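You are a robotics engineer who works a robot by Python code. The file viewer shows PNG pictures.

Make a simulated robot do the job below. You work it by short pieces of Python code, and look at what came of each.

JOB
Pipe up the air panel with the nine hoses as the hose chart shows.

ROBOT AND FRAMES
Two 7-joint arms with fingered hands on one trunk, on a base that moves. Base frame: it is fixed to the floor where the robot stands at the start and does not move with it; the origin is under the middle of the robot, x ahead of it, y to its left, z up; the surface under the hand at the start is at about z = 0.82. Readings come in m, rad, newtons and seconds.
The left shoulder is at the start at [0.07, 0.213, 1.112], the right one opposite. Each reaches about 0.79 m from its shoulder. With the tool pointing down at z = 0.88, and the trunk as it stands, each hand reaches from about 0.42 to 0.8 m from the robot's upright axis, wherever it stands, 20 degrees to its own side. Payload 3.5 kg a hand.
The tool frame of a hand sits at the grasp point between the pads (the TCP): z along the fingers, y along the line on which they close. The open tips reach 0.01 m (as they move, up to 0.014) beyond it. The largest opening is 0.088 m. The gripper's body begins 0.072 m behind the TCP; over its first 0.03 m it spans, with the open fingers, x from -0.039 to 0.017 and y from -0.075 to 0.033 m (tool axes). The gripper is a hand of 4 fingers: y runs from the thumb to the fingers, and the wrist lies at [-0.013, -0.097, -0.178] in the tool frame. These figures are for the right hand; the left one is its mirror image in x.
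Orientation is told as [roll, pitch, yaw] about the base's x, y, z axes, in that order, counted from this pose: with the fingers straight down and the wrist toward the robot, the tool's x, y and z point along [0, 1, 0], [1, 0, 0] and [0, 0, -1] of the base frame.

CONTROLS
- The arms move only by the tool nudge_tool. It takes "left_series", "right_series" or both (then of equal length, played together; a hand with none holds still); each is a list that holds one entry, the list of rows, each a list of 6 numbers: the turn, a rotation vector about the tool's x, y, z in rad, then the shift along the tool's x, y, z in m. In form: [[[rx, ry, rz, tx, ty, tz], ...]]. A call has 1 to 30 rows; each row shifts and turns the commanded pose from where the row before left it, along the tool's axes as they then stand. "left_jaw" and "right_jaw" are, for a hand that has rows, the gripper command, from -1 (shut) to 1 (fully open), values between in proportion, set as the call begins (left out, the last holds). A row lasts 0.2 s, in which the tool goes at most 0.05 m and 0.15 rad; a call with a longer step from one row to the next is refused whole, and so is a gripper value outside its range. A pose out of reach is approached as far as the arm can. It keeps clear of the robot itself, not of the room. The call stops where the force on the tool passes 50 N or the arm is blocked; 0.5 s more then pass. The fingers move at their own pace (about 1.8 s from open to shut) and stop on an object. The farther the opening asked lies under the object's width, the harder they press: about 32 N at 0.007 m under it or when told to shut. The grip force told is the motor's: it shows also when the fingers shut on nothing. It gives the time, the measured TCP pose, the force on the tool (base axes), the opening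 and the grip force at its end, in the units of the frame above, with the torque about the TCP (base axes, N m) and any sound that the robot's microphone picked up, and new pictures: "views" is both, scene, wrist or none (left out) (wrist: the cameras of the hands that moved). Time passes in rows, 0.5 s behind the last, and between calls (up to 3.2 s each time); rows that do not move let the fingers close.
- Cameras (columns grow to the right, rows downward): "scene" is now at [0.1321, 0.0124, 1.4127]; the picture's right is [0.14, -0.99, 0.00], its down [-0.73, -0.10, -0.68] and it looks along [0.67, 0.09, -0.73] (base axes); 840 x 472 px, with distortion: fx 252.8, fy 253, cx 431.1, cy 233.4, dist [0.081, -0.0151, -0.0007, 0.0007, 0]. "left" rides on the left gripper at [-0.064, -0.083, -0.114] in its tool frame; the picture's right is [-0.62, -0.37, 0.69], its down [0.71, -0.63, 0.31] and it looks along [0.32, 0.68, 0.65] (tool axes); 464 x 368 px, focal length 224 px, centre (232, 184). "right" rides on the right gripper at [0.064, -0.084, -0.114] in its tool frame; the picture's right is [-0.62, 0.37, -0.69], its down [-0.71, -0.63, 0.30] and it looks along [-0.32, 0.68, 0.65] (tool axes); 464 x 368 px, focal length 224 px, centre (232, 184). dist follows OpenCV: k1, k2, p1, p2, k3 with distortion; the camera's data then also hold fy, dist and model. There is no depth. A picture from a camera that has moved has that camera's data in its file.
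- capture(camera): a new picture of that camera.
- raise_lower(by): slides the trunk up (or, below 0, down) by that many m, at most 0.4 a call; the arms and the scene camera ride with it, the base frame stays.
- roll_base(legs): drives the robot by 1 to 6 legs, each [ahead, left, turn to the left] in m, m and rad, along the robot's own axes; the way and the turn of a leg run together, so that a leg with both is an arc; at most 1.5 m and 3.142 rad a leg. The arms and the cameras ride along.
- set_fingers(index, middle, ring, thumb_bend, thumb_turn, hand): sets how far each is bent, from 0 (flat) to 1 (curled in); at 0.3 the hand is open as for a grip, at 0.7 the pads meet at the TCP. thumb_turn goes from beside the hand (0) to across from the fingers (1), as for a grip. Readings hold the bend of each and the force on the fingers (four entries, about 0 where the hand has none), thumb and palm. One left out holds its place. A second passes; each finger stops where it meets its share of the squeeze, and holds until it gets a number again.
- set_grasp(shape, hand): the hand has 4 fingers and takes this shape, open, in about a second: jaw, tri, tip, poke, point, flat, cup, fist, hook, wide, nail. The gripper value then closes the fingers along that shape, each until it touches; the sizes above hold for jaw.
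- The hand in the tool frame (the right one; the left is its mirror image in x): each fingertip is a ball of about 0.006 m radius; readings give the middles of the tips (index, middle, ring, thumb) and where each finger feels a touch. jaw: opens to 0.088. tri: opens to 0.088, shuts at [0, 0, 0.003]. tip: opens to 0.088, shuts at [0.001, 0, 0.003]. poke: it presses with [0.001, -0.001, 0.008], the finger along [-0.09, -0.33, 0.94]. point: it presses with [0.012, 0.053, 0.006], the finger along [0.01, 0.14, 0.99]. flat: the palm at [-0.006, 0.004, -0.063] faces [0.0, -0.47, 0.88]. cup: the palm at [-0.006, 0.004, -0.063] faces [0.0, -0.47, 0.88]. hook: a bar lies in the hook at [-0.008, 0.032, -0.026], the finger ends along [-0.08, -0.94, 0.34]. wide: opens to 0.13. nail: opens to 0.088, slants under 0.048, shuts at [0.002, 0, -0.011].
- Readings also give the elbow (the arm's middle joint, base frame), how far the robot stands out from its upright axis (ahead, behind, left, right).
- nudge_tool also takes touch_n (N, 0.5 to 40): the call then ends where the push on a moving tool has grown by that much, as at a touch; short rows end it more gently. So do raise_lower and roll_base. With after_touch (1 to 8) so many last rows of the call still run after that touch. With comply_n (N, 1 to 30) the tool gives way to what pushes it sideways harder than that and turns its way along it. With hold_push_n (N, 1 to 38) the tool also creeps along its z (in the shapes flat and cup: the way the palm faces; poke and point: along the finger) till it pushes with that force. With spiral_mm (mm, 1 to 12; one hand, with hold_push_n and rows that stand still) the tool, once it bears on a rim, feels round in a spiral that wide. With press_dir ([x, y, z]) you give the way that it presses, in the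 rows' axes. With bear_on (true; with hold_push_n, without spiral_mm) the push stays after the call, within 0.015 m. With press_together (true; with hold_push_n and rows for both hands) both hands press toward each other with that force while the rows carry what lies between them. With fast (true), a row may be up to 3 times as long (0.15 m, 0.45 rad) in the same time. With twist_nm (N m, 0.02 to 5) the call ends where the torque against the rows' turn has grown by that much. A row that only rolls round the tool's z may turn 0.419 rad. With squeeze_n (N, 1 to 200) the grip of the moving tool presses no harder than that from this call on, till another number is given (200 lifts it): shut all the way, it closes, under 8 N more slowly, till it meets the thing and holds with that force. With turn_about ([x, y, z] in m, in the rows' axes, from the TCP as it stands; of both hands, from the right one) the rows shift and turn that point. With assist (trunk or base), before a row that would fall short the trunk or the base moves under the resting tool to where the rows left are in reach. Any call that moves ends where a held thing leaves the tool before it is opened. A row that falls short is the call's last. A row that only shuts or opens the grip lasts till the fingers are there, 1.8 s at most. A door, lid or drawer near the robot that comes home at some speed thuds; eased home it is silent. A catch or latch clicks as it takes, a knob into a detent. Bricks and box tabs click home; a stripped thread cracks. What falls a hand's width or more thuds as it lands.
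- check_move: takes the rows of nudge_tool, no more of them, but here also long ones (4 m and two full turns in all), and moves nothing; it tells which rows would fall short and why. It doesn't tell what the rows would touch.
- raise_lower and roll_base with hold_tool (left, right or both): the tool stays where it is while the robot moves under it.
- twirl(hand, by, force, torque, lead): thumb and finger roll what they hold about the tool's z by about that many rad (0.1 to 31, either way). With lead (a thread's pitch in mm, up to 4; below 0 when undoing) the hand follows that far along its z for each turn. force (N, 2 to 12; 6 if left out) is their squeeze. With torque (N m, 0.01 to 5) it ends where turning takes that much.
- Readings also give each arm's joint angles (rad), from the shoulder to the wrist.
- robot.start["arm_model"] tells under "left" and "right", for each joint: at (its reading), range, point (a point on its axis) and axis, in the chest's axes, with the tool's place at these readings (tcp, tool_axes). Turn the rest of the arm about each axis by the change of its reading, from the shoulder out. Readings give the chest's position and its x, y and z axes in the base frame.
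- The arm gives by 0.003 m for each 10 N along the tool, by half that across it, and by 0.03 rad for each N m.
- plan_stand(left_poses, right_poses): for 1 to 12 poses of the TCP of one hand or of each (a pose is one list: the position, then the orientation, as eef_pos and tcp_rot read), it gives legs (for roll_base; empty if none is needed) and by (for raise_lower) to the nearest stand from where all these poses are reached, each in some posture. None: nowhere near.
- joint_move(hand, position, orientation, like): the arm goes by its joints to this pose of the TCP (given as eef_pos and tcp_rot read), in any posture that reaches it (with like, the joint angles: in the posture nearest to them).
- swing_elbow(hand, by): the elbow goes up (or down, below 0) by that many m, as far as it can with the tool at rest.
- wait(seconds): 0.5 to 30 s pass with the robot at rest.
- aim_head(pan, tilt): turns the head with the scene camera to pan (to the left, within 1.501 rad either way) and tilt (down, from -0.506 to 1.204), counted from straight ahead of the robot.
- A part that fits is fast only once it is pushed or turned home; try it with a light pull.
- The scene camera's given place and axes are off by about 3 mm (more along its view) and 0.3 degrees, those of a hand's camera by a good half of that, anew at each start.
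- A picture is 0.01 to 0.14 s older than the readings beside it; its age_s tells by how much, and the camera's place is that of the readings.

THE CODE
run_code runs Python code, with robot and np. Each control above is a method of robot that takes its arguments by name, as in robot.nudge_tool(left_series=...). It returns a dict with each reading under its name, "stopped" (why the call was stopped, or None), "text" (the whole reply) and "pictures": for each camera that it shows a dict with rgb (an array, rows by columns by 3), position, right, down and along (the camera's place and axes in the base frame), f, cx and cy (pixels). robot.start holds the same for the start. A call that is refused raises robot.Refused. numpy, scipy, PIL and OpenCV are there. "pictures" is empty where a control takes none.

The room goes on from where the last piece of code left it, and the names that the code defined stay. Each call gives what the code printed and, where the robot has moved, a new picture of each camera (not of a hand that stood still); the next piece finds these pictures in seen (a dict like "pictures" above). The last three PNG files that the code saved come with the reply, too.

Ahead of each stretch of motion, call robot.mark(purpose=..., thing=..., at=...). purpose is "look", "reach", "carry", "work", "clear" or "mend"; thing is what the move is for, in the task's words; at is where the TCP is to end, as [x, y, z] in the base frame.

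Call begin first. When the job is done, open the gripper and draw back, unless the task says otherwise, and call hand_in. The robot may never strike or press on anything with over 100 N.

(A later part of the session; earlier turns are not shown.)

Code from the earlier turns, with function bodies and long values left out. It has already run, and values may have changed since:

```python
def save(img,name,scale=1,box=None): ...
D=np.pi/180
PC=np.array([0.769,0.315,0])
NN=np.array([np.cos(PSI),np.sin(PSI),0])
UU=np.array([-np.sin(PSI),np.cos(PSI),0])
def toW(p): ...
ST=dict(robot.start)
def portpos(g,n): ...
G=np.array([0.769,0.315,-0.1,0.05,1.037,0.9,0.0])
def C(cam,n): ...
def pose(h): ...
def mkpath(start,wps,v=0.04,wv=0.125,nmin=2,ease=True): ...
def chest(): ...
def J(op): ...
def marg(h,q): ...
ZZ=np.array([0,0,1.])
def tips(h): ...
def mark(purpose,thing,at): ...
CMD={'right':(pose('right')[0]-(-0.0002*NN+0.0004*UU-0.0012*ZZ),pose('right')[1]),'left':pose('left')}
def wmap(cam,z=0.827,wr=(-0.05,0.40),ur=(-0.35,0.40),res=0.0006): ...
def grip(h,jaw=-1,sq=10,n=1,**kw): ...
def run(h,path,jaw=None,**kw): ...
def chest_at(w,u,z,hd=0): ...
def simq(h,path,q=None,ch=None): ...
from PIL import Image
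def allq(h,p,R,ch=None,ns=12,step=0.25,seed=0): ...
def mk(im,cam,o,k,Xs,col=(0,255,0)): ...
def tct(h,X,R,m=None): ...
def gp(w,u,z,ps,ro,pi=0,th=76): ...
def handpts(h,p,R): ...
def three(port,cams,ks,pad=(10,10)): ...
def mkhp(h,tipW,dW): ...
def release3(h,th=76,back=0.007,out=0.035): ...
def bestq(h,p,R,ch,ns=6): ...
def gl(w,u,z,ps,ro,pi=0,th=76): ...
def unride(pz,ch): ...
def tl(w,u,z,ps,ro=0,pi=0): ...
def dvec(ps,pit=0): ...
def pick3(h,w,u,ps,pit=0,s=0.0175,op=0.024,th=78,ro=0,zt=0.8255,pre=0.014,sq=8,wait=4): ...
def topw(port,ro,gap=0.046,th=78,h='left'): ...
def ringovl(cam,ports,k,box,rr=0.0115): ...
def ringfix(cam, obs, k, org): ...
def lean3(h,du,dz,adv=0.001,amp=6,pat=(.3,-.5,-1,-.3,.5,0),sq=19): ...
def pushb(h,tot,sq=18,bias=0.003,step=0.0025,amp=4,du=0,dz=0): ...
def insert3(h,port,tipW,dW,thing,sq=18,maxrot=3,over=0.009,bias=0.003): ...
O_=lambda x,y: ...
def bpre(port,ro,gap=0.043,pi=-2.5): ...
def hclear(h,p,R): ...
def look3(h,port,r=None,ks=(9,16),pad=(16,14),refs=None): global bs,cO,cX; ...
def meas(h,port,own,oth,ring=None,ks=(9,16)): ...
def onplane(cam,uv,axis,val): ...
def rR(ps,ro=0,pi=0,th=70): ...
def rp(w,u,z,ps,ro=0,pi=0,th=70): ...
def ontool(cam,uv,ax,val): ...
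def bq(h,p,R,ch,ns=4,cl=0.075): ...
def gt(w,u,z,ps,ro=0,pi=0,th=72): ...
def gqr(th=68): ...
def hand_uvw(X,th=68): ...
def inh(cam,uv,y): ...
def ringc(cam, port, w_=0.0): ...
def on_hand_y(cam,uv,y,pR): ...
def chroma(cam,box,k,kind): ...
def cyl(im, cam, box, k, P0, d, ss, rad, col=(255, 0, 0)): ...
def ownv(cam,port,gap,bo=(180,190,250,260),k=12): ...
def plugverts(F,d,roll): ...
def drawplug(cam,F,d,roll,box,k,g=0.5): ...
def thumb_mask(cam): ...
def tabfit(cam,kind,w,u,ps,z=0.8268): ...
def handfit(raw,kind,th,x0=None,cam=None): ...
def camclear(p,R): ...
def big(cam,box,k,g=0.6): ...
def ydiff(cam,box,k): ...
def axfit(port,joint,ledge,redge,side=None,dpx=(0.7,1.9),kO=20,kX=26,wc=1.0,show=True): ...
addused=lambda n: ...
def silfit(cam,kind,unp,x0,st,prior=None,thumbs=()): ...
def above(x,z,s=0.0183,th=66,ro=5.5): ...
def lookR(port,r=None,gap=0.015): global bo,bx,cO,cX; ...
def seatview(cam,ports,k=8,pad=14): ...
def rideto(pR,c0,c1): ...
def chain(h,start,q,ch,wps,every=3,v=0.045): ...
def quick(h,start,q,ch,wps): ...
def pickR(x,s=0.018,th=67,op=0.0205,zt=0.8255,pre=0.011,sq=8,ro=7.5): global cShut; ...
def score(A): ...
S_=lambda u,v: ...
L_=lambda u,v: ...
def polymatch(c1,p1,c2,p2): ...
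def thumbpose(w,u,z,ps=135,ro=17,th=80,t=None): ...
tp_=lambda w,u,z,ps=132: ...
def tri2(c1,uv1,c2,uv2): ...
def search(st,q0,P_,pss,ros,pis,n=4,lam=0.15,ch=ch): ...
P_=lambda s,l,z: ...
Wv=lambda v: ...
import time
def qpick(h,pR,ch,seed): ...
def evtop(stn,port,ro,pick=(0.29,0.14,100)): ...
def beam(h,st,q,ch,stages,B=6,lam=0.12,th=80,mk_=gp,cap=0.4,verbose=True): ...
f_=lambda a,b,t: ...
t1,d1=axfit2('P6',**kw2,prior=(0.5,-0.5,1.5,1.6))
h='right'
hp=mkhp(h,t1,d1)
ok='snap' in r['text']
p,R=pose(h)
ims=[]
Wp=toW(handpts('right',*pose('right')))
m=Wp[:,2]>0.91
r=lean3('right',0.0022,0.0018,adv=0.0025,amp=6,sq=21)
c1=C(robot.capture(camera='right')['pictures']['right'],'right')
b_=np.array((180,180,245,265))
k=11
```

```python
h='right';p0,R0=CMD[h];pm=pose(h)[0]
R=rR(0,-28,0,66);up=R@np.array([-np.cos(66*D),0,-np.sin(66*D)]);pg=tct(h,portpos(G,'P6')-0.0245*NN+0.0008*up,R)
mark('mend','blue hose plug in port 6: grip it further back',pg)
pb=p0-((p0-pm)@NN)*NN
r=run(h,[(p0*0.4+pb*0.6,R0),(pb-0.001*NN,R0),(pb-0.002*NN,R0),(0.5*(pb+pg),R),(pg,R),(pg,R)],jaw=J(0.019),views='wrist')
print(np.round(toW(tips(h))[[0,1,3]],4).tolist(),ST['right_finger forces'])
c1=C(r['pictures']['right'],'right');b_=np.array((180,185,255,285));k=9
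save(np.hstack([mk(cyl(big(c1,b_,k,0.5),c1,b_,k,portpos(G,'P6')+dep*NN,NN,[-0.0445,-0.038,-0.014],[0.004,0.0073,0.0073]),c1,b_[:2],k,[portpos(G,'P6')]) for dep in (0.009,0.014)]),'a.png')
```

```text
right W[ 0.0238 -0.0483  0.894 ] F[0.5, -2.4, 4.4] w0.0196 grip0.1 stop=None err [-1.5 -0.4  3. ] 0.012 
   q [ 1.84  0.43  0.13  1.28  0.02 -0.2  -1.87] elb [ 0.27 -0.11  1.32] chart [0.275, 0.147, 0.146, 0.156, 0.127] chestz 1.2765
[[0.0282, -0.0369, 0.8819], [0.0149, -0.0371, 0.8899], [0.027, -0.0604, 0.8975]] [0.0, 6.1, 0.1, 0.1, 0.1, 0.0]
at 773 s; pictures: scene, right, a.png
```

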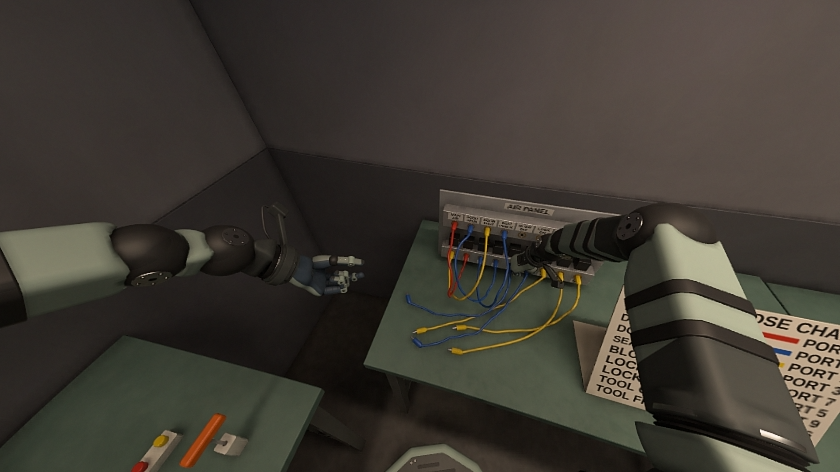

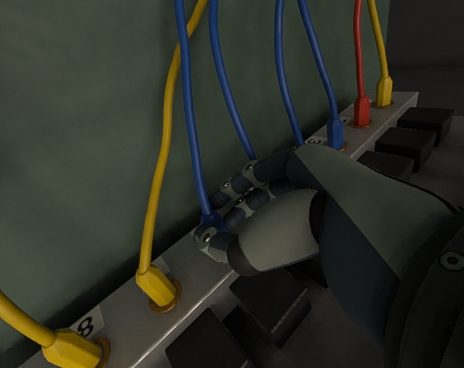

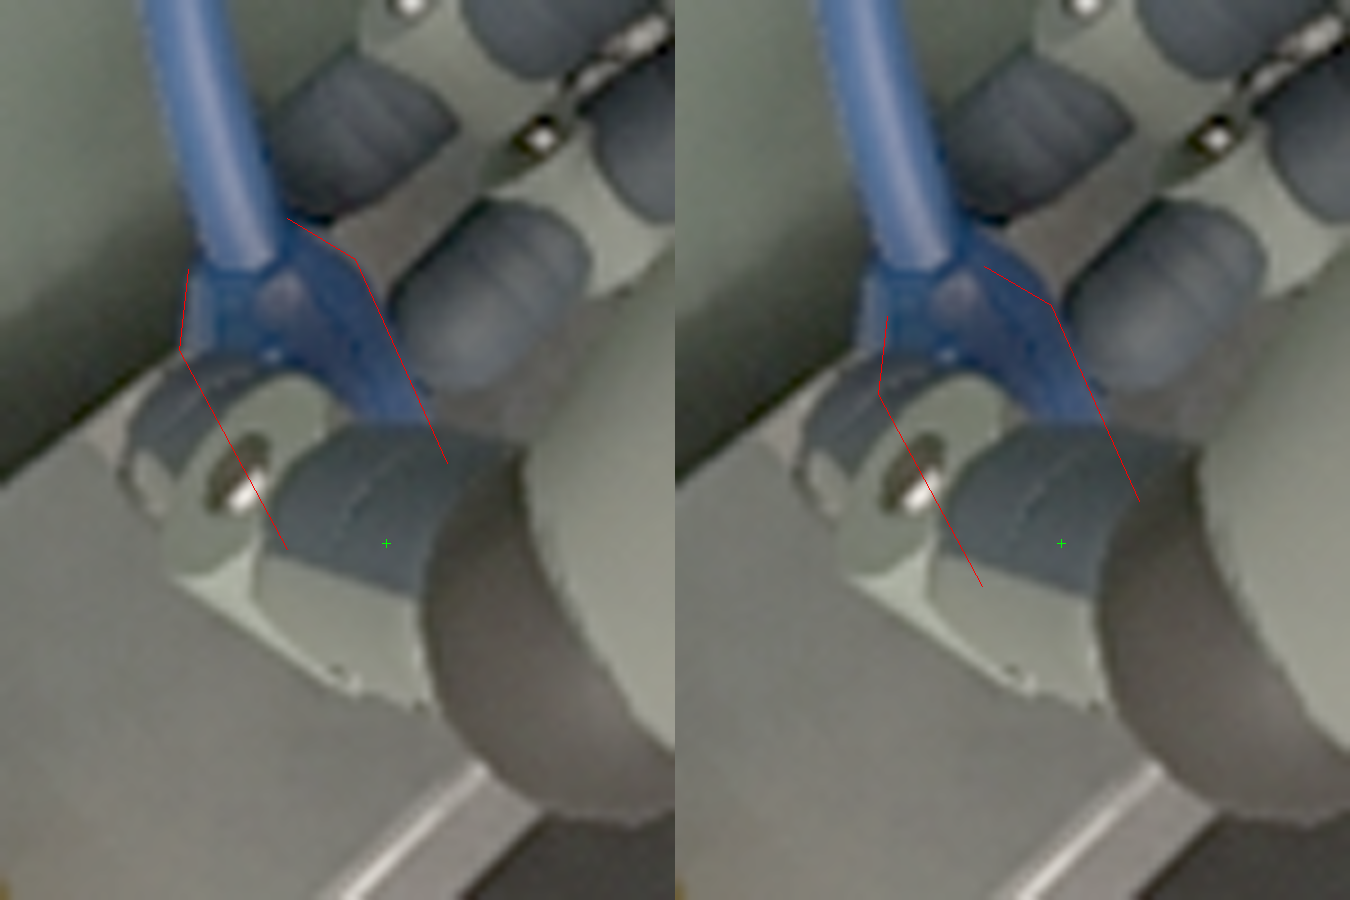

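```python
CMD[h]=(pg,R)
r=grip(h,sq=18,n=4);gqr(66);print(np.round(toW(tips(h))[[0,1,3]],4).tolist(),'F',toW(PC+np.array(ST[h+'_contact_force'])))
F_=toW(PC+np.array(ST[h+'_contact_force']));mark('work','blue hose plug into port 6',pg+0.006*NN)
r=pushb(h,0.005+0.0095,sq=20,bias=0.002,step=0.002,amp=4,du=float(np.clip(F_[1]*0.0003,-.002,.002)),dz=float(np.clip(F_[2]*0.0003,-.002,.002)));print('snap' in r['text'],ST['right_wrist_torque'])
print(np.round(toW(tips(h))[[0,1,3]],4).tolist())
c1=C(robot.capture(camera='right')['pictures']['right'],'right');b_=np.array((180,180,245,265));k=11
save(np.hstack([cyl(big(c1,b_,k,0.5),c1,b_,k,portpos(G,'P6')+dep*NN,NN,[-0.0445,-0.038,-0.014],[0.004,0.0073,0.0073]) for dep in (0.009,0.014)]),'a.png')
```

```text
right W[ 0.0239 -0.0467  0.8918] F[-0.7, -0.4, 2.1] w0.0057 grip17.8 stop=None 
   q [ 1.84  0.42  0.13  1.29  0.02 -0.2  -1.87] elb [ 0.27 -0.11  1.32] chart [0.275, 0.147, 0.146, 0.156, 0.127] chestz 1.2765
   tips [0.0055, 0.007, 0.0024] [-0.0011, -0.0108, 0.0016] ff [7.9, 8.9, 0.0, 0.1, 17.8, 0.0] touch [[0.0052, 0.0043, 0.0032], [-0.0066, 0.005, 0.0042], None, [-0.0002, -0.0077, 0.0028]] t 775.0
   contact-tip (out,fwd) I,M,T [(0.6, 0.6), (3.0, -0.3), (1.5, -0.3)] ff [7.9, 8.9, 0.0, 0.1, 17.8, 0.0] w 0.0057 grip 17.8
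   tips (fwd,y,up) [[-4.8, 7.0, -2.0], [7.3, 8.2, 4.2], [0.9, -10.8, 1.4]] contacts [[-4.2, 4.3, -2.6], [7.0, 5.0, 1.3], [0.6, -7.7, -0.1]]
[[0.0279, -0.0426, 0.8846], [0.0158, -0.0386, 0.8896], [0.0222, -0.0567, 0.896]] F [ 0.6534 -0.4723  2.1   ]
right W[ 0.0203 -0.0469  0.8935] F[-19.5, 4.1, 4.0] w0.0059 grip20.2 stop=None err [9.6 2.9 0.9] 0.018 
   q [ 1.8   0.41  0.13  1.21  0.   -0.27 -1.86] elb [ 0.27 -0.1   1.31] chart [0.272, 0.149, 0.148, 0.16, 0.129] chestz 1.2757
   extra: []
F w,u,z [19.8257  1.9999  4.    ]
   gq3 (out,fwd) [(1.0, -2.4), (5.7, 0.4), (0.2, 0.9)] ff [12.9, 11.6, 0.0, 0.0, 21.1, 0.1] tips [[9.3, 8.6, 3.7], [-11.8, 6.3, 2.8], [2.5, -10.9, 2.5]] w 0.0059 grip 20.2
False [-0.01, 0.11, 0.12]
[[0.0275, -0.0427, 0.8833], [0.0085, -0.0402, 0.8923], [0.0215, -0.0581, 0.8957]]
at 777 s; pictures: scene, right, a.png
```

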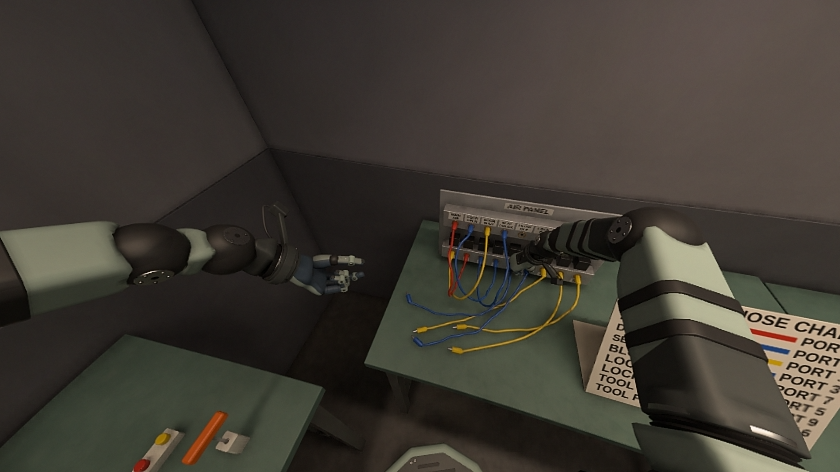

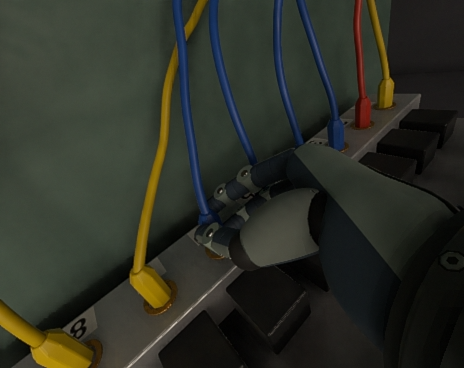

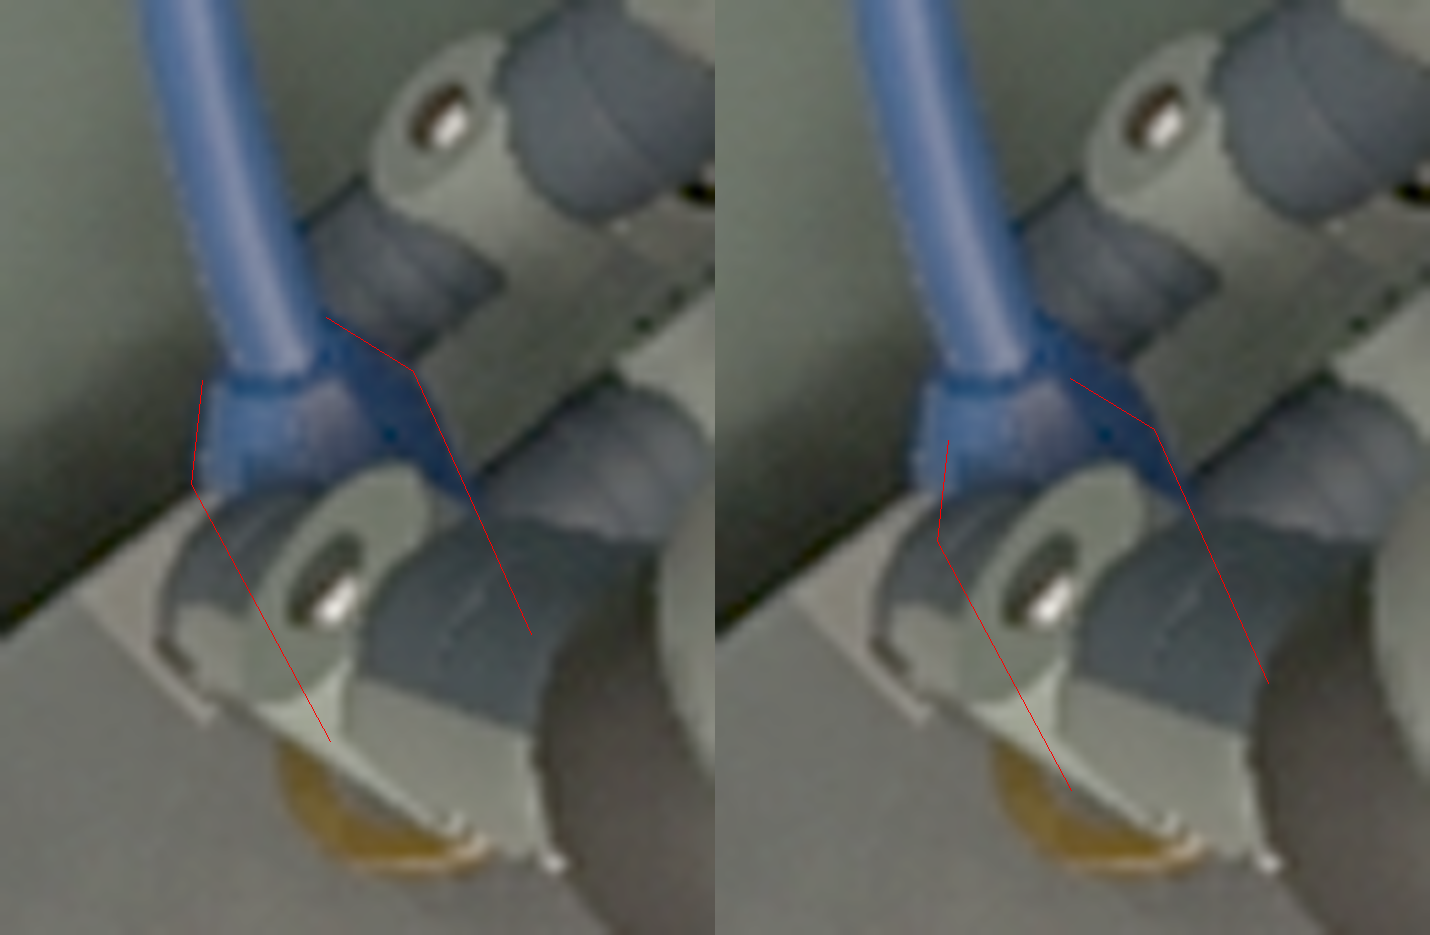

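```python
p0,R0=CMD[h];pm=pose(h)[0]
R=rR(0,-14,0,72);up=R@np.array([-np.cos(72*D),0,-np.sin(72*D)]);pg=tct(h,portpos(G,'P6')-0.026*NN-0.0008*up+0.0008*UU,R)
print(hclear(h,pg,R),camclear(pg,R));Wp=toW(handpts(h,pg+0.006*NN,R));m=Wp[:,2]>0.91;print(Wp[m][Wp[m][:,0].argmin()],Wp[Wp[:,2]>0.99][:,0].min())
mark('mend','blue hose plug in port 6: grip it squarely',pg)
pb=pm+0.0005*ZZ
path=[(p0*0.4+pb*0.6,R0),(pb-0.001*NN,R0),(pb-0.003*NN,R0)]+mkpath((pb-0.003*NN,R0),[(pg,R)],v=0.003,wv=0.08,nmin=3)+[(pg,R)]
print(simq(h,path))
r=run(h,path,jaw=J(0.019),views='wrist')
def rel(port):
    T=tips(h)[[0,1,3]]-portpos(G,port);R_=pose(h)[1];y=R_[:,1]-(R_[:,1]@NN)*NN;y/=np.linalg.norm(y);u_=np.cross(NN,y);u_*=np.sign(-u_@R_[:,2])
    print('   tips rel. axis (w,y,up) I,M,T',np.round(np.stack([-T@NN,T@y,T@u_],1)*1000,1).tolist(),'F',np.round(toW(PC+np.array(ST[h+'_contact_force'])),1),'ff',ST[h+'_finger forces'],'T',ST[h+'_wrist_torque'])
rel('P6')
c1=C(r['pictures']['right'],'right');b_=np.array((180,185,255,285));k=9
save(np.hstack([mk(cyl(big(c1,b_,k,0.5),c1,b_,k,portpos(G,'P6')+dep*NN,NN,[-0.0445,-0.038,-0.014],[0.004,0.0073,0.0073]),c1,b_[:2],k,[portpos(G,'P6')]) for dep in (0.009,0.014)]),'a.png')
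```

```text
(0.094, 0.0) 0.095
[-0.0058 -0.0566  0.9387] 0.009659331395526662
(array([ 1.7396,  0.5699,  0.2205,  1.1184, -0.1634, -0.4259, -1.8377]), 0.81, 0.099, 0.0)
right W[ 0.0257 -0.0473  0.8907] F[-0.4, -0.3, 0.5] w0.0210 grip0.0 stop=None err [-0.8  0.9  0.8] 0.007 
   q [ 1.77  0.57  0.2   1.18 -0.17 -0.39 -1.84] elb [ 0.27 -0.15  1.3 ] chart [0.246, 0.099, 0.099, 0.127, 0.113] chestz 1.2762
   tips rel. axis (w,y,up) I,M,T [[32.2, 16.5, -2.1], [17.9, 17.7, 2.7], [25.2, -14.4, 0.6]] F [ 0.4 -0.3  0.5] ff [0.1, 0.1, 0.0, 0.1, 0.3, 0.0] T [-0.02, -0.02, -0.02]
at 780 s; pictures: scene, right, a.png
```

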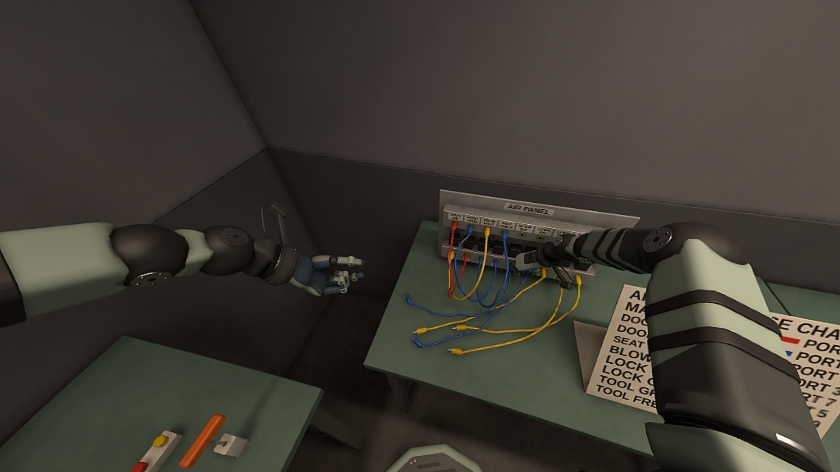

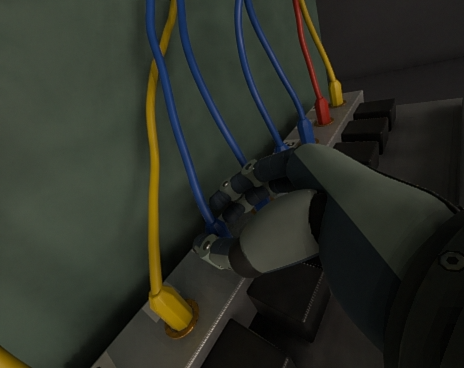

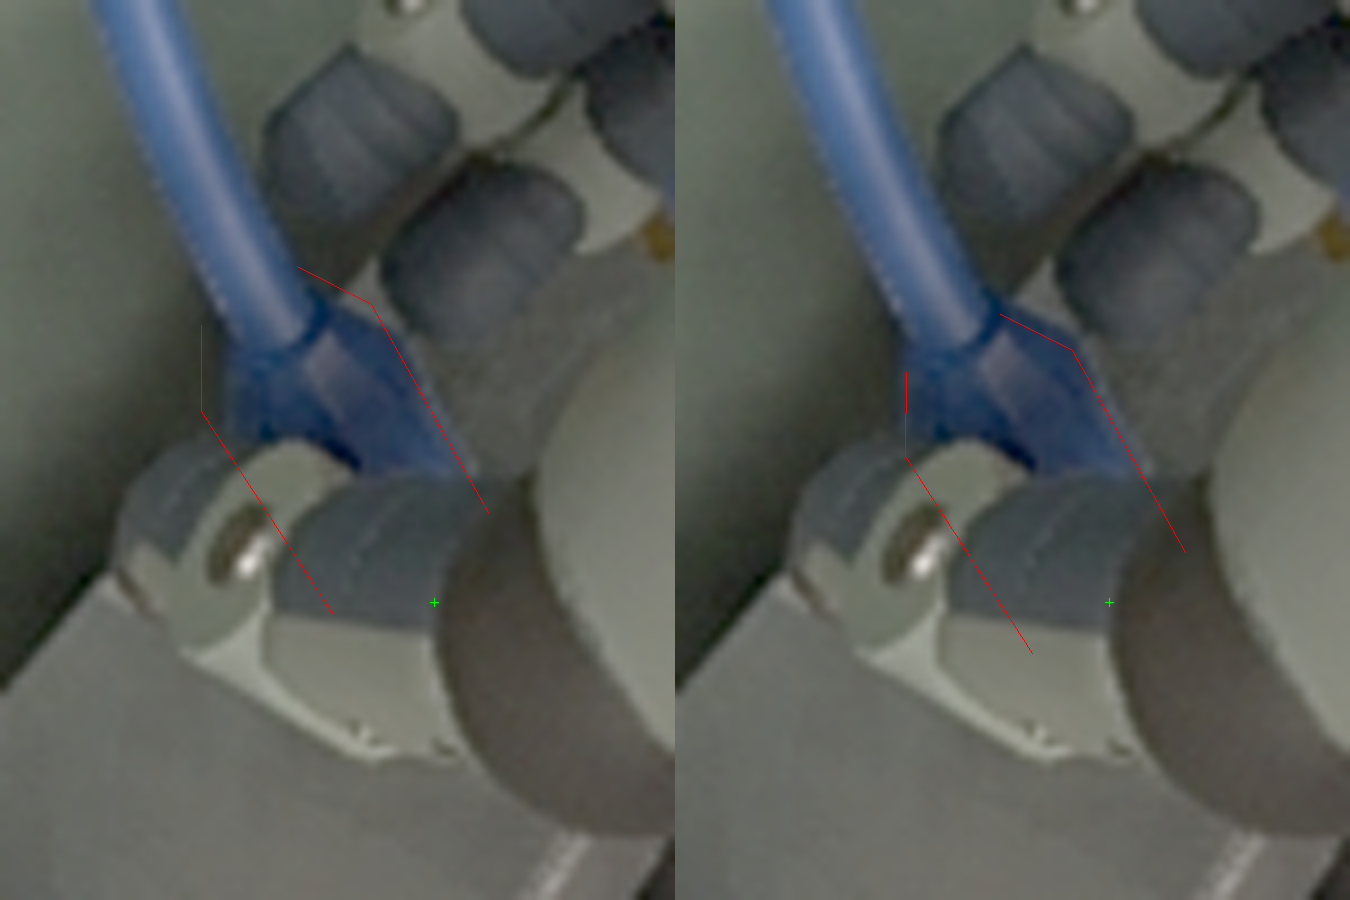

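```python
save(seatview(c1,['P6','P7'],k=7),'b.png')
p,R=CMD[h];run(h,[(p-0.0008*ZZ,R)]*4,jaw=-1,squeeze_n=17);gqr(72);rel('P6')
F_=toW(PC+np.array(ST[h+'_contact_force']));mark('work','blue hose plug into port 6',pg+0.005*NN)
r=pushb(h,0.004+0.0095,sq=20,bias=0.001,step=0.002,amp=4,du=float(np.clip(F_[1]*0.0003,-.002,.002)),dz=float(np.clip(F_[2]*0.0003,-.002,.002)));print('snap' in r['text']);rel('P6')
c1=C(robot.capture(camera='right')['pictures']['right'],'right');save(seatview(c1,['P6','P7'],k=7),'a.png')
```

```text
right W[ 0.0259 -0.0475  0.891 ] F[-1.3, 1.0, 0.1] w0.0048 grip13.2 stop=None err [-0.4  0.5  1.7] 0.006 
   q [ 1.78  0.57  0.2   1.18 -0.18 -0.39 -1.84] elb [ 0.27 -0.15  1.3 ] chart [0.247, 0.098, 0.098, 0.127, 0.112] chestz 1.2762
   contact-tip (out,fwd) I,M,T [(-0.0, 2.3), (0.8, -0.1), (-1.6, -0.1)] ff [3.3, 6.5, 0.1, 0.0, 11.7, 0.0] w 0.0048 grip 13.2
   tips (fwd,y,up) [[-7.6, 1.7, -2.4], [6.7, 7.2, 1.2], [-0.3, -15.0, -1.5]] contacts [[-5.3, -1.0, -2.4], [6.6, 4.0, 0.5], [-0.3, -11.5, 0.1]]
   tips rel. axis (w,y,up) I,M,T [[33.0, 3.5, -1.8], [18.8, 9.0, 1.9], [25.6, -13.2, -0.8]] F [1.4 0.9 0.1] ff [3.3, 6.5, 0.1, 0.0, 11.7, 0.0] T [0.04, 0.0, -0.02]
right W[ 0.0209 -0.0466  0.8898] F[-15.4, 2.9, 0.7] w0.0002 grip19.8 stop=None err [ 8.2  2.  -0.2] 0.011 
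   q [ 1.74  0.56  0.21  1.09 -0.18 -0.45 -1.81] elb [ 0.27 -0.14  1.29] chart [0.242, 0.101, 0.101, 0.133, 0.116] chestz 1.2754
   >> heard: snap
   extra: ['heard: snap']
F w,u,z [15.6213  1.2434  0.7   ]
   gq3 (out,fwd) [(-0.5, -1.2), (0.3, -0.5), (0.0, -1.5)] ff [9.0, 14.9, 0.1, 0.0, 21.2, 0.0] tips [[8.9, 1.8, 3.1], [-5.9, 7.6, 3.6], [3.1, -13.3, 2.0]] w 0.0002 grip 19.8
True
   tips rel. axis (w,y,up) I,M,T [[28.4, 4.7, -3.5], [14.2, 10.6, 0.5], [23.1, -10.3, -0.7]] F [15.6  1.2  0.7] ff [9.0, 14.9, 0.1, 0.0, 21.2, 0.0] T [-0.03, 0.0, 0.01]
at 785 s; pictures: scene, right, b.png, a.png
```

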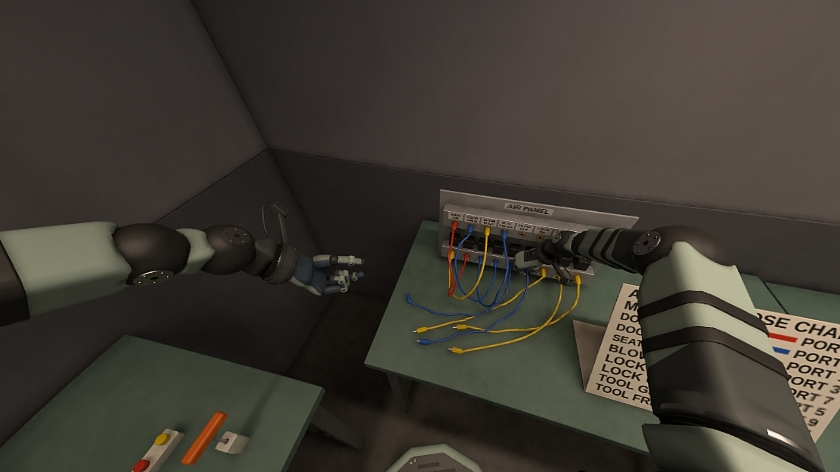

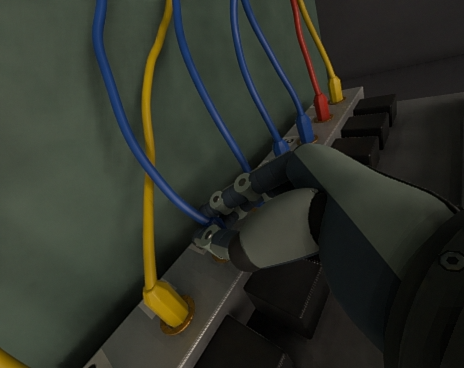

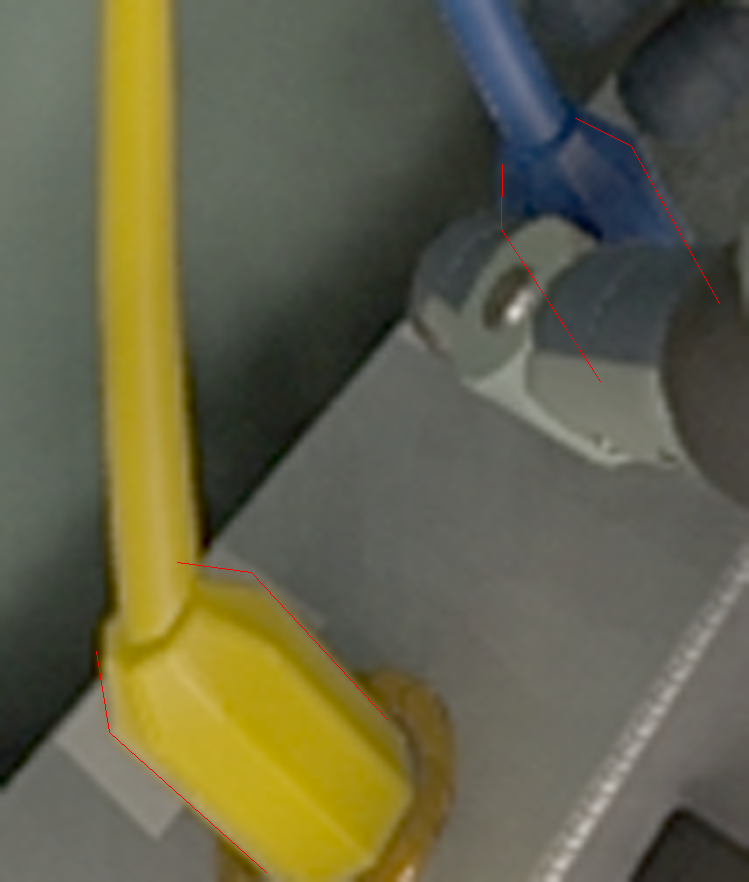

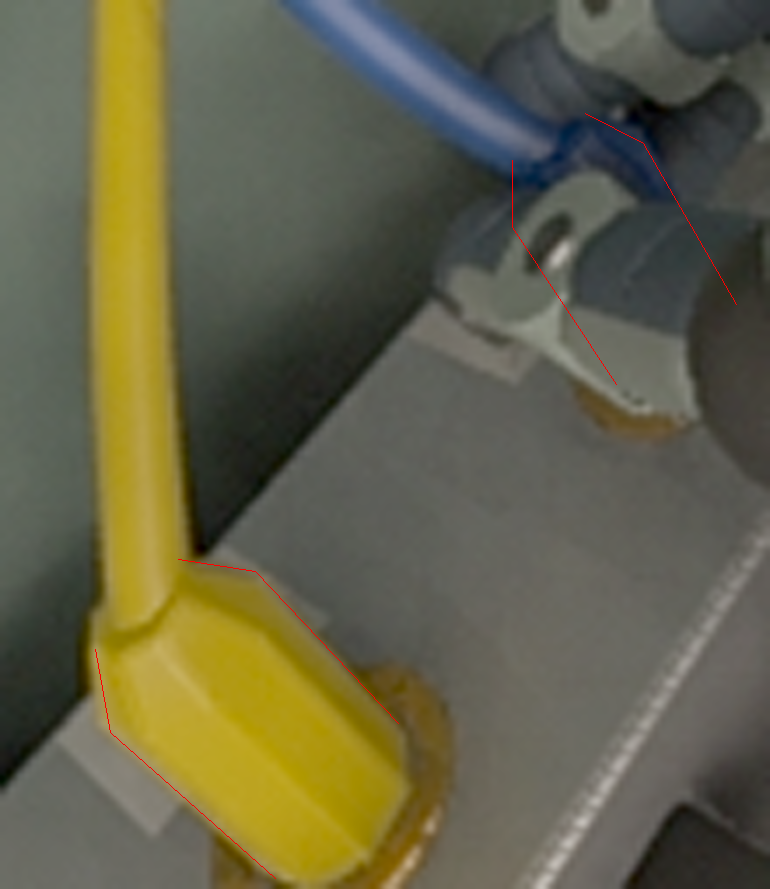

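```python
path=release3('right',108,back=0.009);path=path[:2]+[path[1]]+path[2:];mark('clear','blue hose plug in port 6',path[-1][0])
r=run('right',path,jaw=J(0.022),views='both');addused('P6')
c1=C(r['pictures']['right'],'right');save(seatview(c1,['P6','P7'],k=9),'a.png')
cs=C(r['pictures']['scene'],'scene');Image.fromarray(wmap(cs,wr=(-0.05,0.42),ur=(-0.30,0.40),res=0.0006)).save('c.png')
```

```text
right W[ 0.037  -0.0399  0.9287] F[-0.4, -0.6, -0.5] w0.0208 grip0.0 stop=None err [ 1.  -1.7 -1.1] 0.008 
   q [ 1.94  0.58  0.17  1.33 -0.1  -0.37 -1.85] elb [ 0.27 -0.15  1.34] chart [0.282, 0.127, 0.125, 0.133, 0.106] chestz 1.2751
at 786 s; pictures: scene, right, a.png, c.png
```

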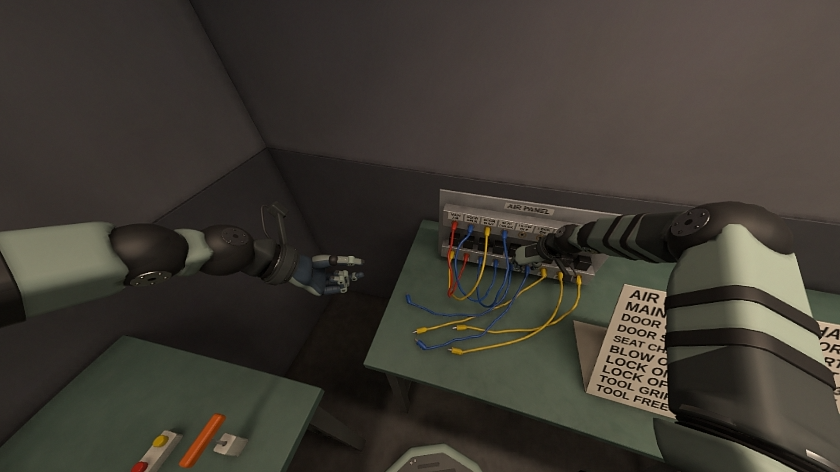

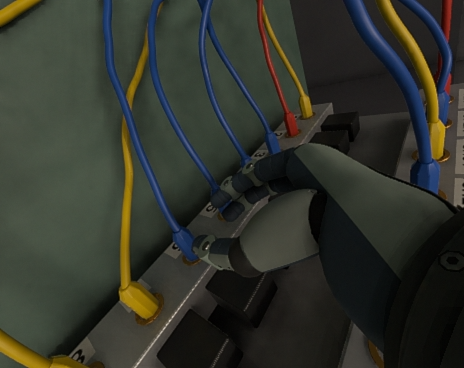

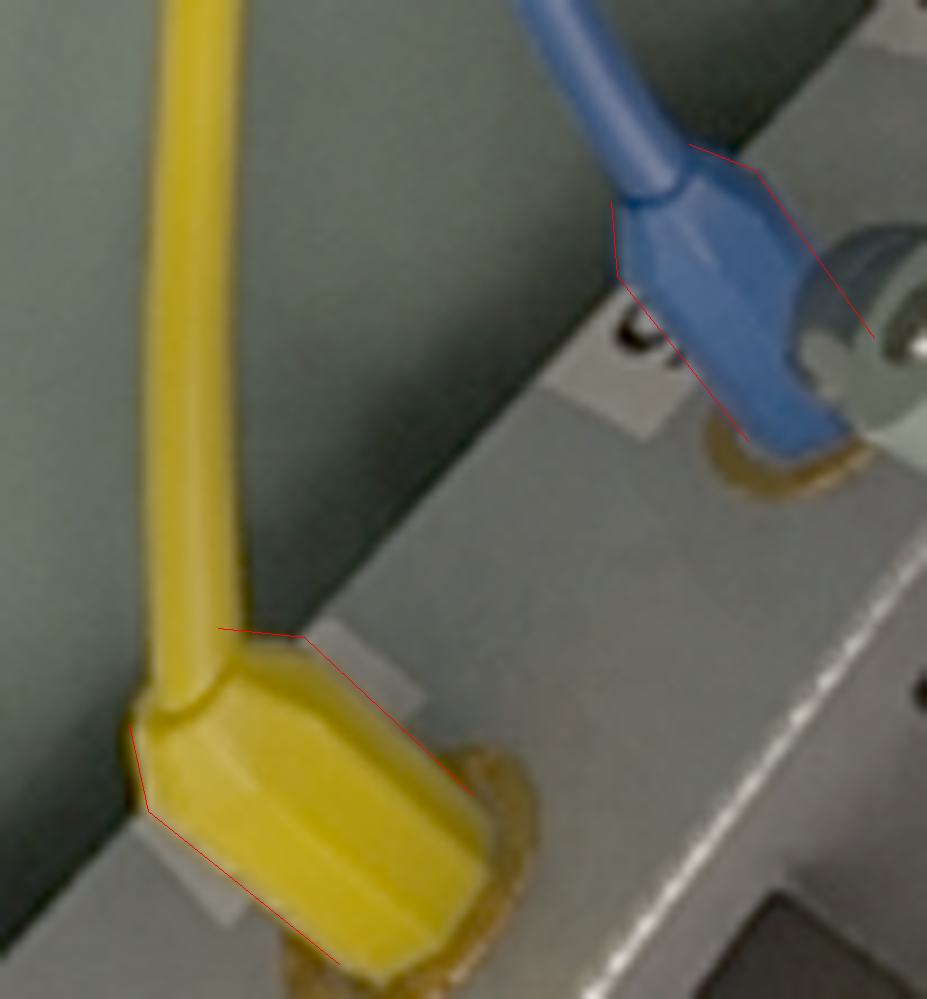

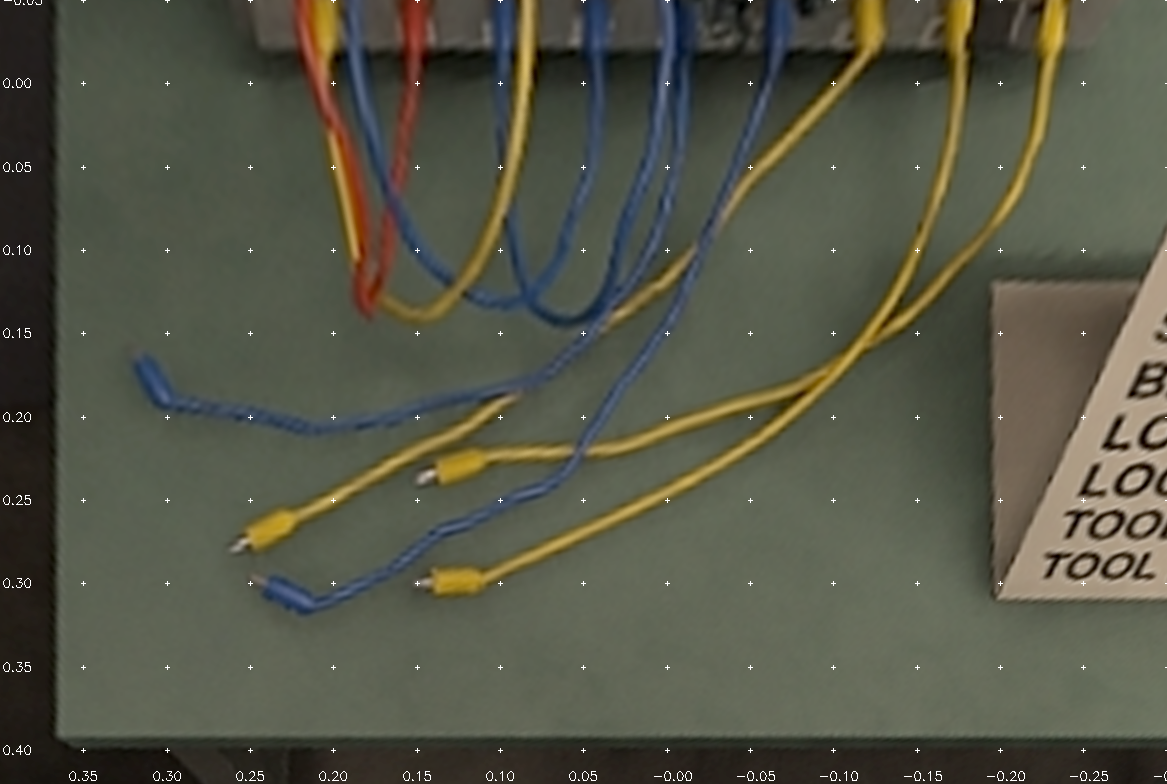

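```python
ch=chest()
for nm,(w,u,ps) in dict(T8=(0.309,0.222,62),T5=(0.265,0.233,118),T6=(0.179,0.308,35),T6b=(0.179,0.308,52),T9=(0.298,0.121,92),T7=(0.227,0.119,110)).items():
    for hh_,f in (('right',gp),('left',gl)):
        pR=f(w,u,0.826,ps,0,0,78);qs=allq(hh_,*pR,ch,ns=8,step=0.2);qs.sort(key=lambda x:-marg(hh_,x))
        print(nm,hh_,[(round(float(marg(hh_,x)),2),np.round(x,1).tolist()) for x in qs[:1]])
```

```text
T8 right [(0.22, [0.6, 0.2, 1.7, 1.7, -0.1, 1.8, -0.9])]
T8 left []
T5 right [(0.8, [0.9, 0.5, 1.6, 1.7, 0.4, 0.9, -1.1])]
T5 left []
T6 right []
T6 left []
T6b right [(0.21, [0.8, -0.2, 2.0, 0.8, 0.2, 1.5, -0.9])]
T6b left []
T9 right [(0.51, [1.4, 0.3, 0.8, 2.0, 0.9, 1.1, 0.5])]
T9 left []
T7 right [(0.65, [0.7, 0.8, 1.8, 1.9, 0.3, 0.8, -1.3])]
T7 left []
at 786 s; pictures: none, as the robot has not moved
```

```python
q0=np.array(ST['right_joint angles']);st=CMD['right']
b0=beam('right',st,q0,ch,[((0.15,-0.04,0.97),(170,150),(10,0,-10),(0,-15)),((0.30,0.08,0.93),(130,110,90),(-20,0,20),(-15,0,15)),((0.312,0.215,0.86),(62,),(0,),(0,)),((0.309,0.222,0.826),(62,),(0,),(0,))],th=78)
for ps in (62,72,80):
    pR=gp(0.309,0.222,0.826,ps,0,0,78);qs=allq('right',*pR,ch,ns=12,step=0.15);qs.sort(key=lambda x:x[6])
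    print(ps,[(round(float(marg('right',x)),2),np.round(x,1).tolist()) for x in qs[::2]])
```

```text
margin 0.02 rot 2.56 [(0.15, -0.04, 0.97, 150, 10, 0), (0.3, 0.08, 0.93, 130, 20, 15), (0.312, 0.215, 0.86, 62, 0, 0), (0.309, 0.222, 0.826, 62, 0, 0)] [ 1.43 -0.38  0.75  1.49  1.37  0.46  1.39]
62 [(0.02, [0.9, 0.0, 1.1, 1.5, -1.4, 2.0, -1.8]), (0.12, [0.8, 0.1, 1.2, 1.5, -1.2, 1.9, -1.7]), (0.16, [0.8, 0.1, 1.3, 1.6, -1.0, 1.8, -1.5]), (0.19, [0.7, 0.2, 1.4, 1.6, -0.8, 1.8, -1.4]), (0.21, [0.7, 0.2, 1.5, 1.6, -0.5, 1.8, -1.2]), (0.22, [0.7, 0.2, 1.6, 1.7, -0.3, 1.8, -1.1]), (0.22, [0.6, 0.2, 1.7, 1.7, -0.1, 1.8, -0.9]), (0.22, [0.6, 0.2, 1.8, 1.7, 0.2, 1.8, -0.8]), (0.22, [0.5, 0.2, 1.9, 1.7, 0.4, 1.8, -0.6]), (0.2, [0.5, 0.2, 2.0, 1.6, 0.7, 1.8, -0.5]), (0.18, [0.5, 0.1, 2.0, 1.6, 0.9, 1.8, -0.3]), (0.14, [0.4, 0.1, 2.1, 1.6, 1.1, 1.9, -0.2]), (0.09, [0.4, 0.0, 2.2, 1.5, 1.3, 1.9, -0.0]), (0.03, [1.4, -0.3, 0.8, 1.5, 1.4, 0.5, 1.4])]
72 [(0.02, [0.8, 0.1, 1.1, 1.6, -1.4, 1.8, -2.0]), (0.25, [0.8, 0.2, 1.2, 1.6, -1.2, 1.7, -1.8]), (0.29, [0.8, 0.2, 1.3, 1.7, -1.0, 1.7, -1.7]), (0.31, [0.7, 0.3, 1.4, 1.7, -0.8, 1.7, -1.5]), (0.32, [0.7, 0.3, 1.5, 1.7, -0.5, 1.7, -1.3]), (0.33, [0.7, 0.3, 1.5, 1.7, -0.3, 1.7, -1.2]), (0.33, [0.6, 0.3, 1.6, 1.7, -0.0, 1.7, -1.0]), (0.33, [0.6, 0.3, 1.7, 1.7, 0.2, 1.7, -0.9]), (0.32, [0.6, 0.3, 1.8, 1.7, 0.4, 1.7, -0.7]), (0.31, [0.6, 0.3, 1.9, 1.7, 0.7, 1.7, -0.5]), (0.3, [0.5, 0.2, 2.0, 1.7, 0.9, 1.7, -0.4]), (0.28, [0.5, 0.2, 2.0, 1.6, 1.1, 1.7, -0.2]), (0.11, [0.5, 0.1, 2.1, 1.6, 1.4, 1.8, -0.1]), (0.02, [1.3, -0.2, 0.9, 1.6, 1.4, 0.7, 1.2]), (0.08, [1.5, -0.3, 0.7, 1.6, 1.3, 0.6, 1.3])]
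80 [(0.02, [0.7, 0.2, 1.3, 1.6, -1.4, 1.6, -2.2]), (0.24, [0.7, 0.2, 1.3, 1.7, -1.2, 1.6, -2.0]), (0.41, [0.7, 0.3, 1.3, 1.7, -1.0, 1.6, -1.8]), (0.41, [0.7, 0.3, 1.4, 1.7, -0.8, 1.6, -1.6]), (0.42, [0.7, 0.3, 1.5, 1.8, -0.5, 1.6, -1.5]), (0.42, [0.7, 0.3, 1.5, 1.8, -0.3, 1.6, -1.3]), (0.42, [0.7, 0.4, 1.6, 1.8, -0.1, 1.6, -1.1]), (0.42, [0.6, 0.4, 1.7, 1.8, 0.2, 1.6, -1.0]), (0.42, [0.6, 0.3, 1.7, 1.8, 0.4, 1.6, -0.8]), (0.42, [0.6, 0.3, 1.8, 1.7, 0.6, 1.6, -0.6]), (0.41, [0.6, 0.3, 1.9, 1.7, 0.9, 1.6, -0.4]), (0.37, [0.6, 0.2, 1.9, 1.7, 1.1, 1.6, -0.3]), (0.14, [0.6, 0.2, 1.9, 1.6, 1.3, 1.6, -0.1]), (0.02, [1.3, -0.1, 1.0, 1.6, 1.4, 0.9, 0.9]), (0.09, [1.3, -0.1, 0.9, 1.6, 1.4, 0.8, 1.0]), (0.15, [1.5, -0.3, 0.8, 1.7, 1.3, 0.7, 1.1]), (0.02, [1.5, -0.4, 0.6, 1.7, 1.1, 0.6, 1.2])]
at 786 s; pictures: none, as the robot has not moved
```

```python
def carry_beam(pR,q,ch,port,ro,P1,ps0,verbose=False):
    u=toW(portpos(G,port))[1]
    return beam('right',pR,q,ch,[((P1[0],P1[1]-0.04,0.885),(ps0,ps0-15),(0,15,30),(0,10)),((0.27,0.35*P1[1]+0.65*u,0.97),(30,50,70),(ro*0.6,ro*0.85,ro*1.1),(0,15)),((0.13,u,1.025),(5,20),(ro,),(0,)),((0.014,u,1.0285),(0,),(ro,),(1,))],th=78,B=4,verbose=verbose)
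t0_=time.time()
for stn in [None,(0.69,0.11,28),(0.70,0.11,36),(0.74,0.11,20),(0.74,0.11,30)]:
    c_=ch if stn is None else chest_at(stn[0],stn[1],1.277,stn[2]*D);print(stn)
    for ps in (62,74):
        pR=gp(0.309,0.222,0.826,ps,0,0,78)
        for nm,seed in (('A',[0.7,0.3,1.55,1.7,-0.2,1.7,-1.1]),('B',[1.5,-0.2,0.7,1.6,1.2,0.5,1.3])):
            q,e=qpick('right',pR,c_,seed)
            if e>1e-3: print('   ',ps,nm,'no');continue
            b=carry_beam(pR,q,c_,'T8',70,(0.309,0.222),ps);print('   ',ps,nm,'pick m %.2f carry m %.2f'%(marg('right',q),b[1]),np.round(b[4],1),[a[3:] for a in b[5][:3]])
print(time.time()-t0_)
```

```text
None
    62 A pick m 0.22 carry m -5.13 [ 1.1  0.5  2.5  0.6 -1.2  2.  -2.9] [(47, 15, 10), (30, 42.0, 0), (20, 70, 0)]
    62 B pick m 0.02 carry m 0.23 [ 1.9  1.1  0.7  1.   0.6 -0.9  0.8] [(62, 30, 10), (50, 77.0, 0), (20, 70, 0)]
    74 A pick m 0.35 carry m -5.13 [ 1.1  0.5  2.5  0.6 -1.2  2.  -2.9] [(59, 15, 10), (30, 42.0, 0), (20, 70, 0)]
    74 B pick m 0.05 carry m 0.26 [ 2.   1.1  0.6  1.   0.5 -0.9  0.9] [(74, 30, 10), (70, 59.5, 15), (20, 70, 0)]
(0.69, 0.11, 28)
    62 A pick m 0.17 carry m -10.30 [-0.1  0.9  2.5  1.5 -1.4  2.  -3. ] [(62, 15, 0), (70, 42.0, 0), (20, 70, 0)]
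    62 B pick m 0.05 carry m 0.18 [ 2.2  1.3  0.4  1.1  0.6 -0.9  0.8] [(62, 30, 10), (70, 77.0, 0), (20, 70, 0)]
    74 A pick m 0.31 carry m -10.30 [-0.1  0.9  2.5  1.5 -1.4  2.  -3. ] [(74, 15, 0), (70, 42.0, 0), (20, 70, 0)]
    74 B pick m 0.15 carry m 0.18 [ 2.2  1.3  0.3  1.1  0.6 -0.9  0.8] [(74, 30, 0), (70, 77.0, 0), (20, 70, 0)]
(0.7, 0.11, 36)
    62 A pick m 0.16 carry m -9.88 [ 0.2  1.   2.5  1.1 -1.4  2.  -3. ] [(62, 15, 0), (70, 42.0, 0), (20, 70, 0)]
    62 B pick m 0.05 carry m 0.12 [ 1.8  1.5  1.1  0.8  1.2 -0.8  0.2] [(62, 30, 0), (30, 77.0, 15), (5, 70, 0)]
    74 A pick m 0.29 carry m -9.88 [ 0.2  1.   2.5  1.1 -1.4  2.  -3. ] [(74, 0, 0), (70, 42.0, 0), (20, 70, 0)]
    74 B pick m 0.12 carry m -0.07 [ 2.6  1.2 -0.6  1.1 -0.3 -0.9  1.3] [(74, 30, 10), (70, 77.0, 0), (5, 70, 0)]
(0.74, 0.11, 20)
    62 A pick m 0.33 carry m -5.94 [ 1.6  0.6  2.5  0.1 -0.2  1.6 -1.9] [(47, 15, 10), (30, 42.0, 0), (20, 70, 0)]
    62 B pick m 0.12 carry m 0.33 [ 1.6  0.8  0.7  0.4  0.3 -1.2  1. ] [(62, 30, 10), (50, 59.5, 0), (5, 70, 0)]
    74 A pick m 0.46 carry m -5.94 [ 1.6  0.6  2.5  0.1 -0.2  1.6 -1.9] [(74, 0, 0), (30, 42.0, 0), (20, 70, 0)]
    74 B pick m 0.17 carry m 0.36 [ 1.6  0.8  0.6  0.5  0.2 -1.2  1.1] [(74, 30, 10), (70, 42.0, 15), (5, 70, 0)]
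(0.74, 0.11, 30)
    62 A pick m 0.27 carry m -9.24 [ 0.5  0.7  2.5  0.9 -1.4  2.  -3. ] [(62, 15, 0), (70, 42.0, 0), (20, 70, 0)]
    62 B pick m 0.18 carry m 0.38 [ 1.8  1.1  0.5  0.7  0.4 -1.1  0.9] [(62, 30, 10), (70, 59.5, 0), (20, 70, 0)]
    74 A pick m 0.41 carry m -9.24 [ 0.5  0.7  2.5  0.9 -1.4  2.  -3. ] [(74, 0, 0), (70, 42.0, 0), (20, 70, 0)]
    74 B pick m 0.30 carry m 0.40 [ 1.9  1.2  0.5  0.7  0.3 -1.1  1. ] [(74, 30, 10), (70, 59.5, 0), (20, 70, 0)]
19.705737590789795
at 786 s; pictures: none, as the robot has not moved
```

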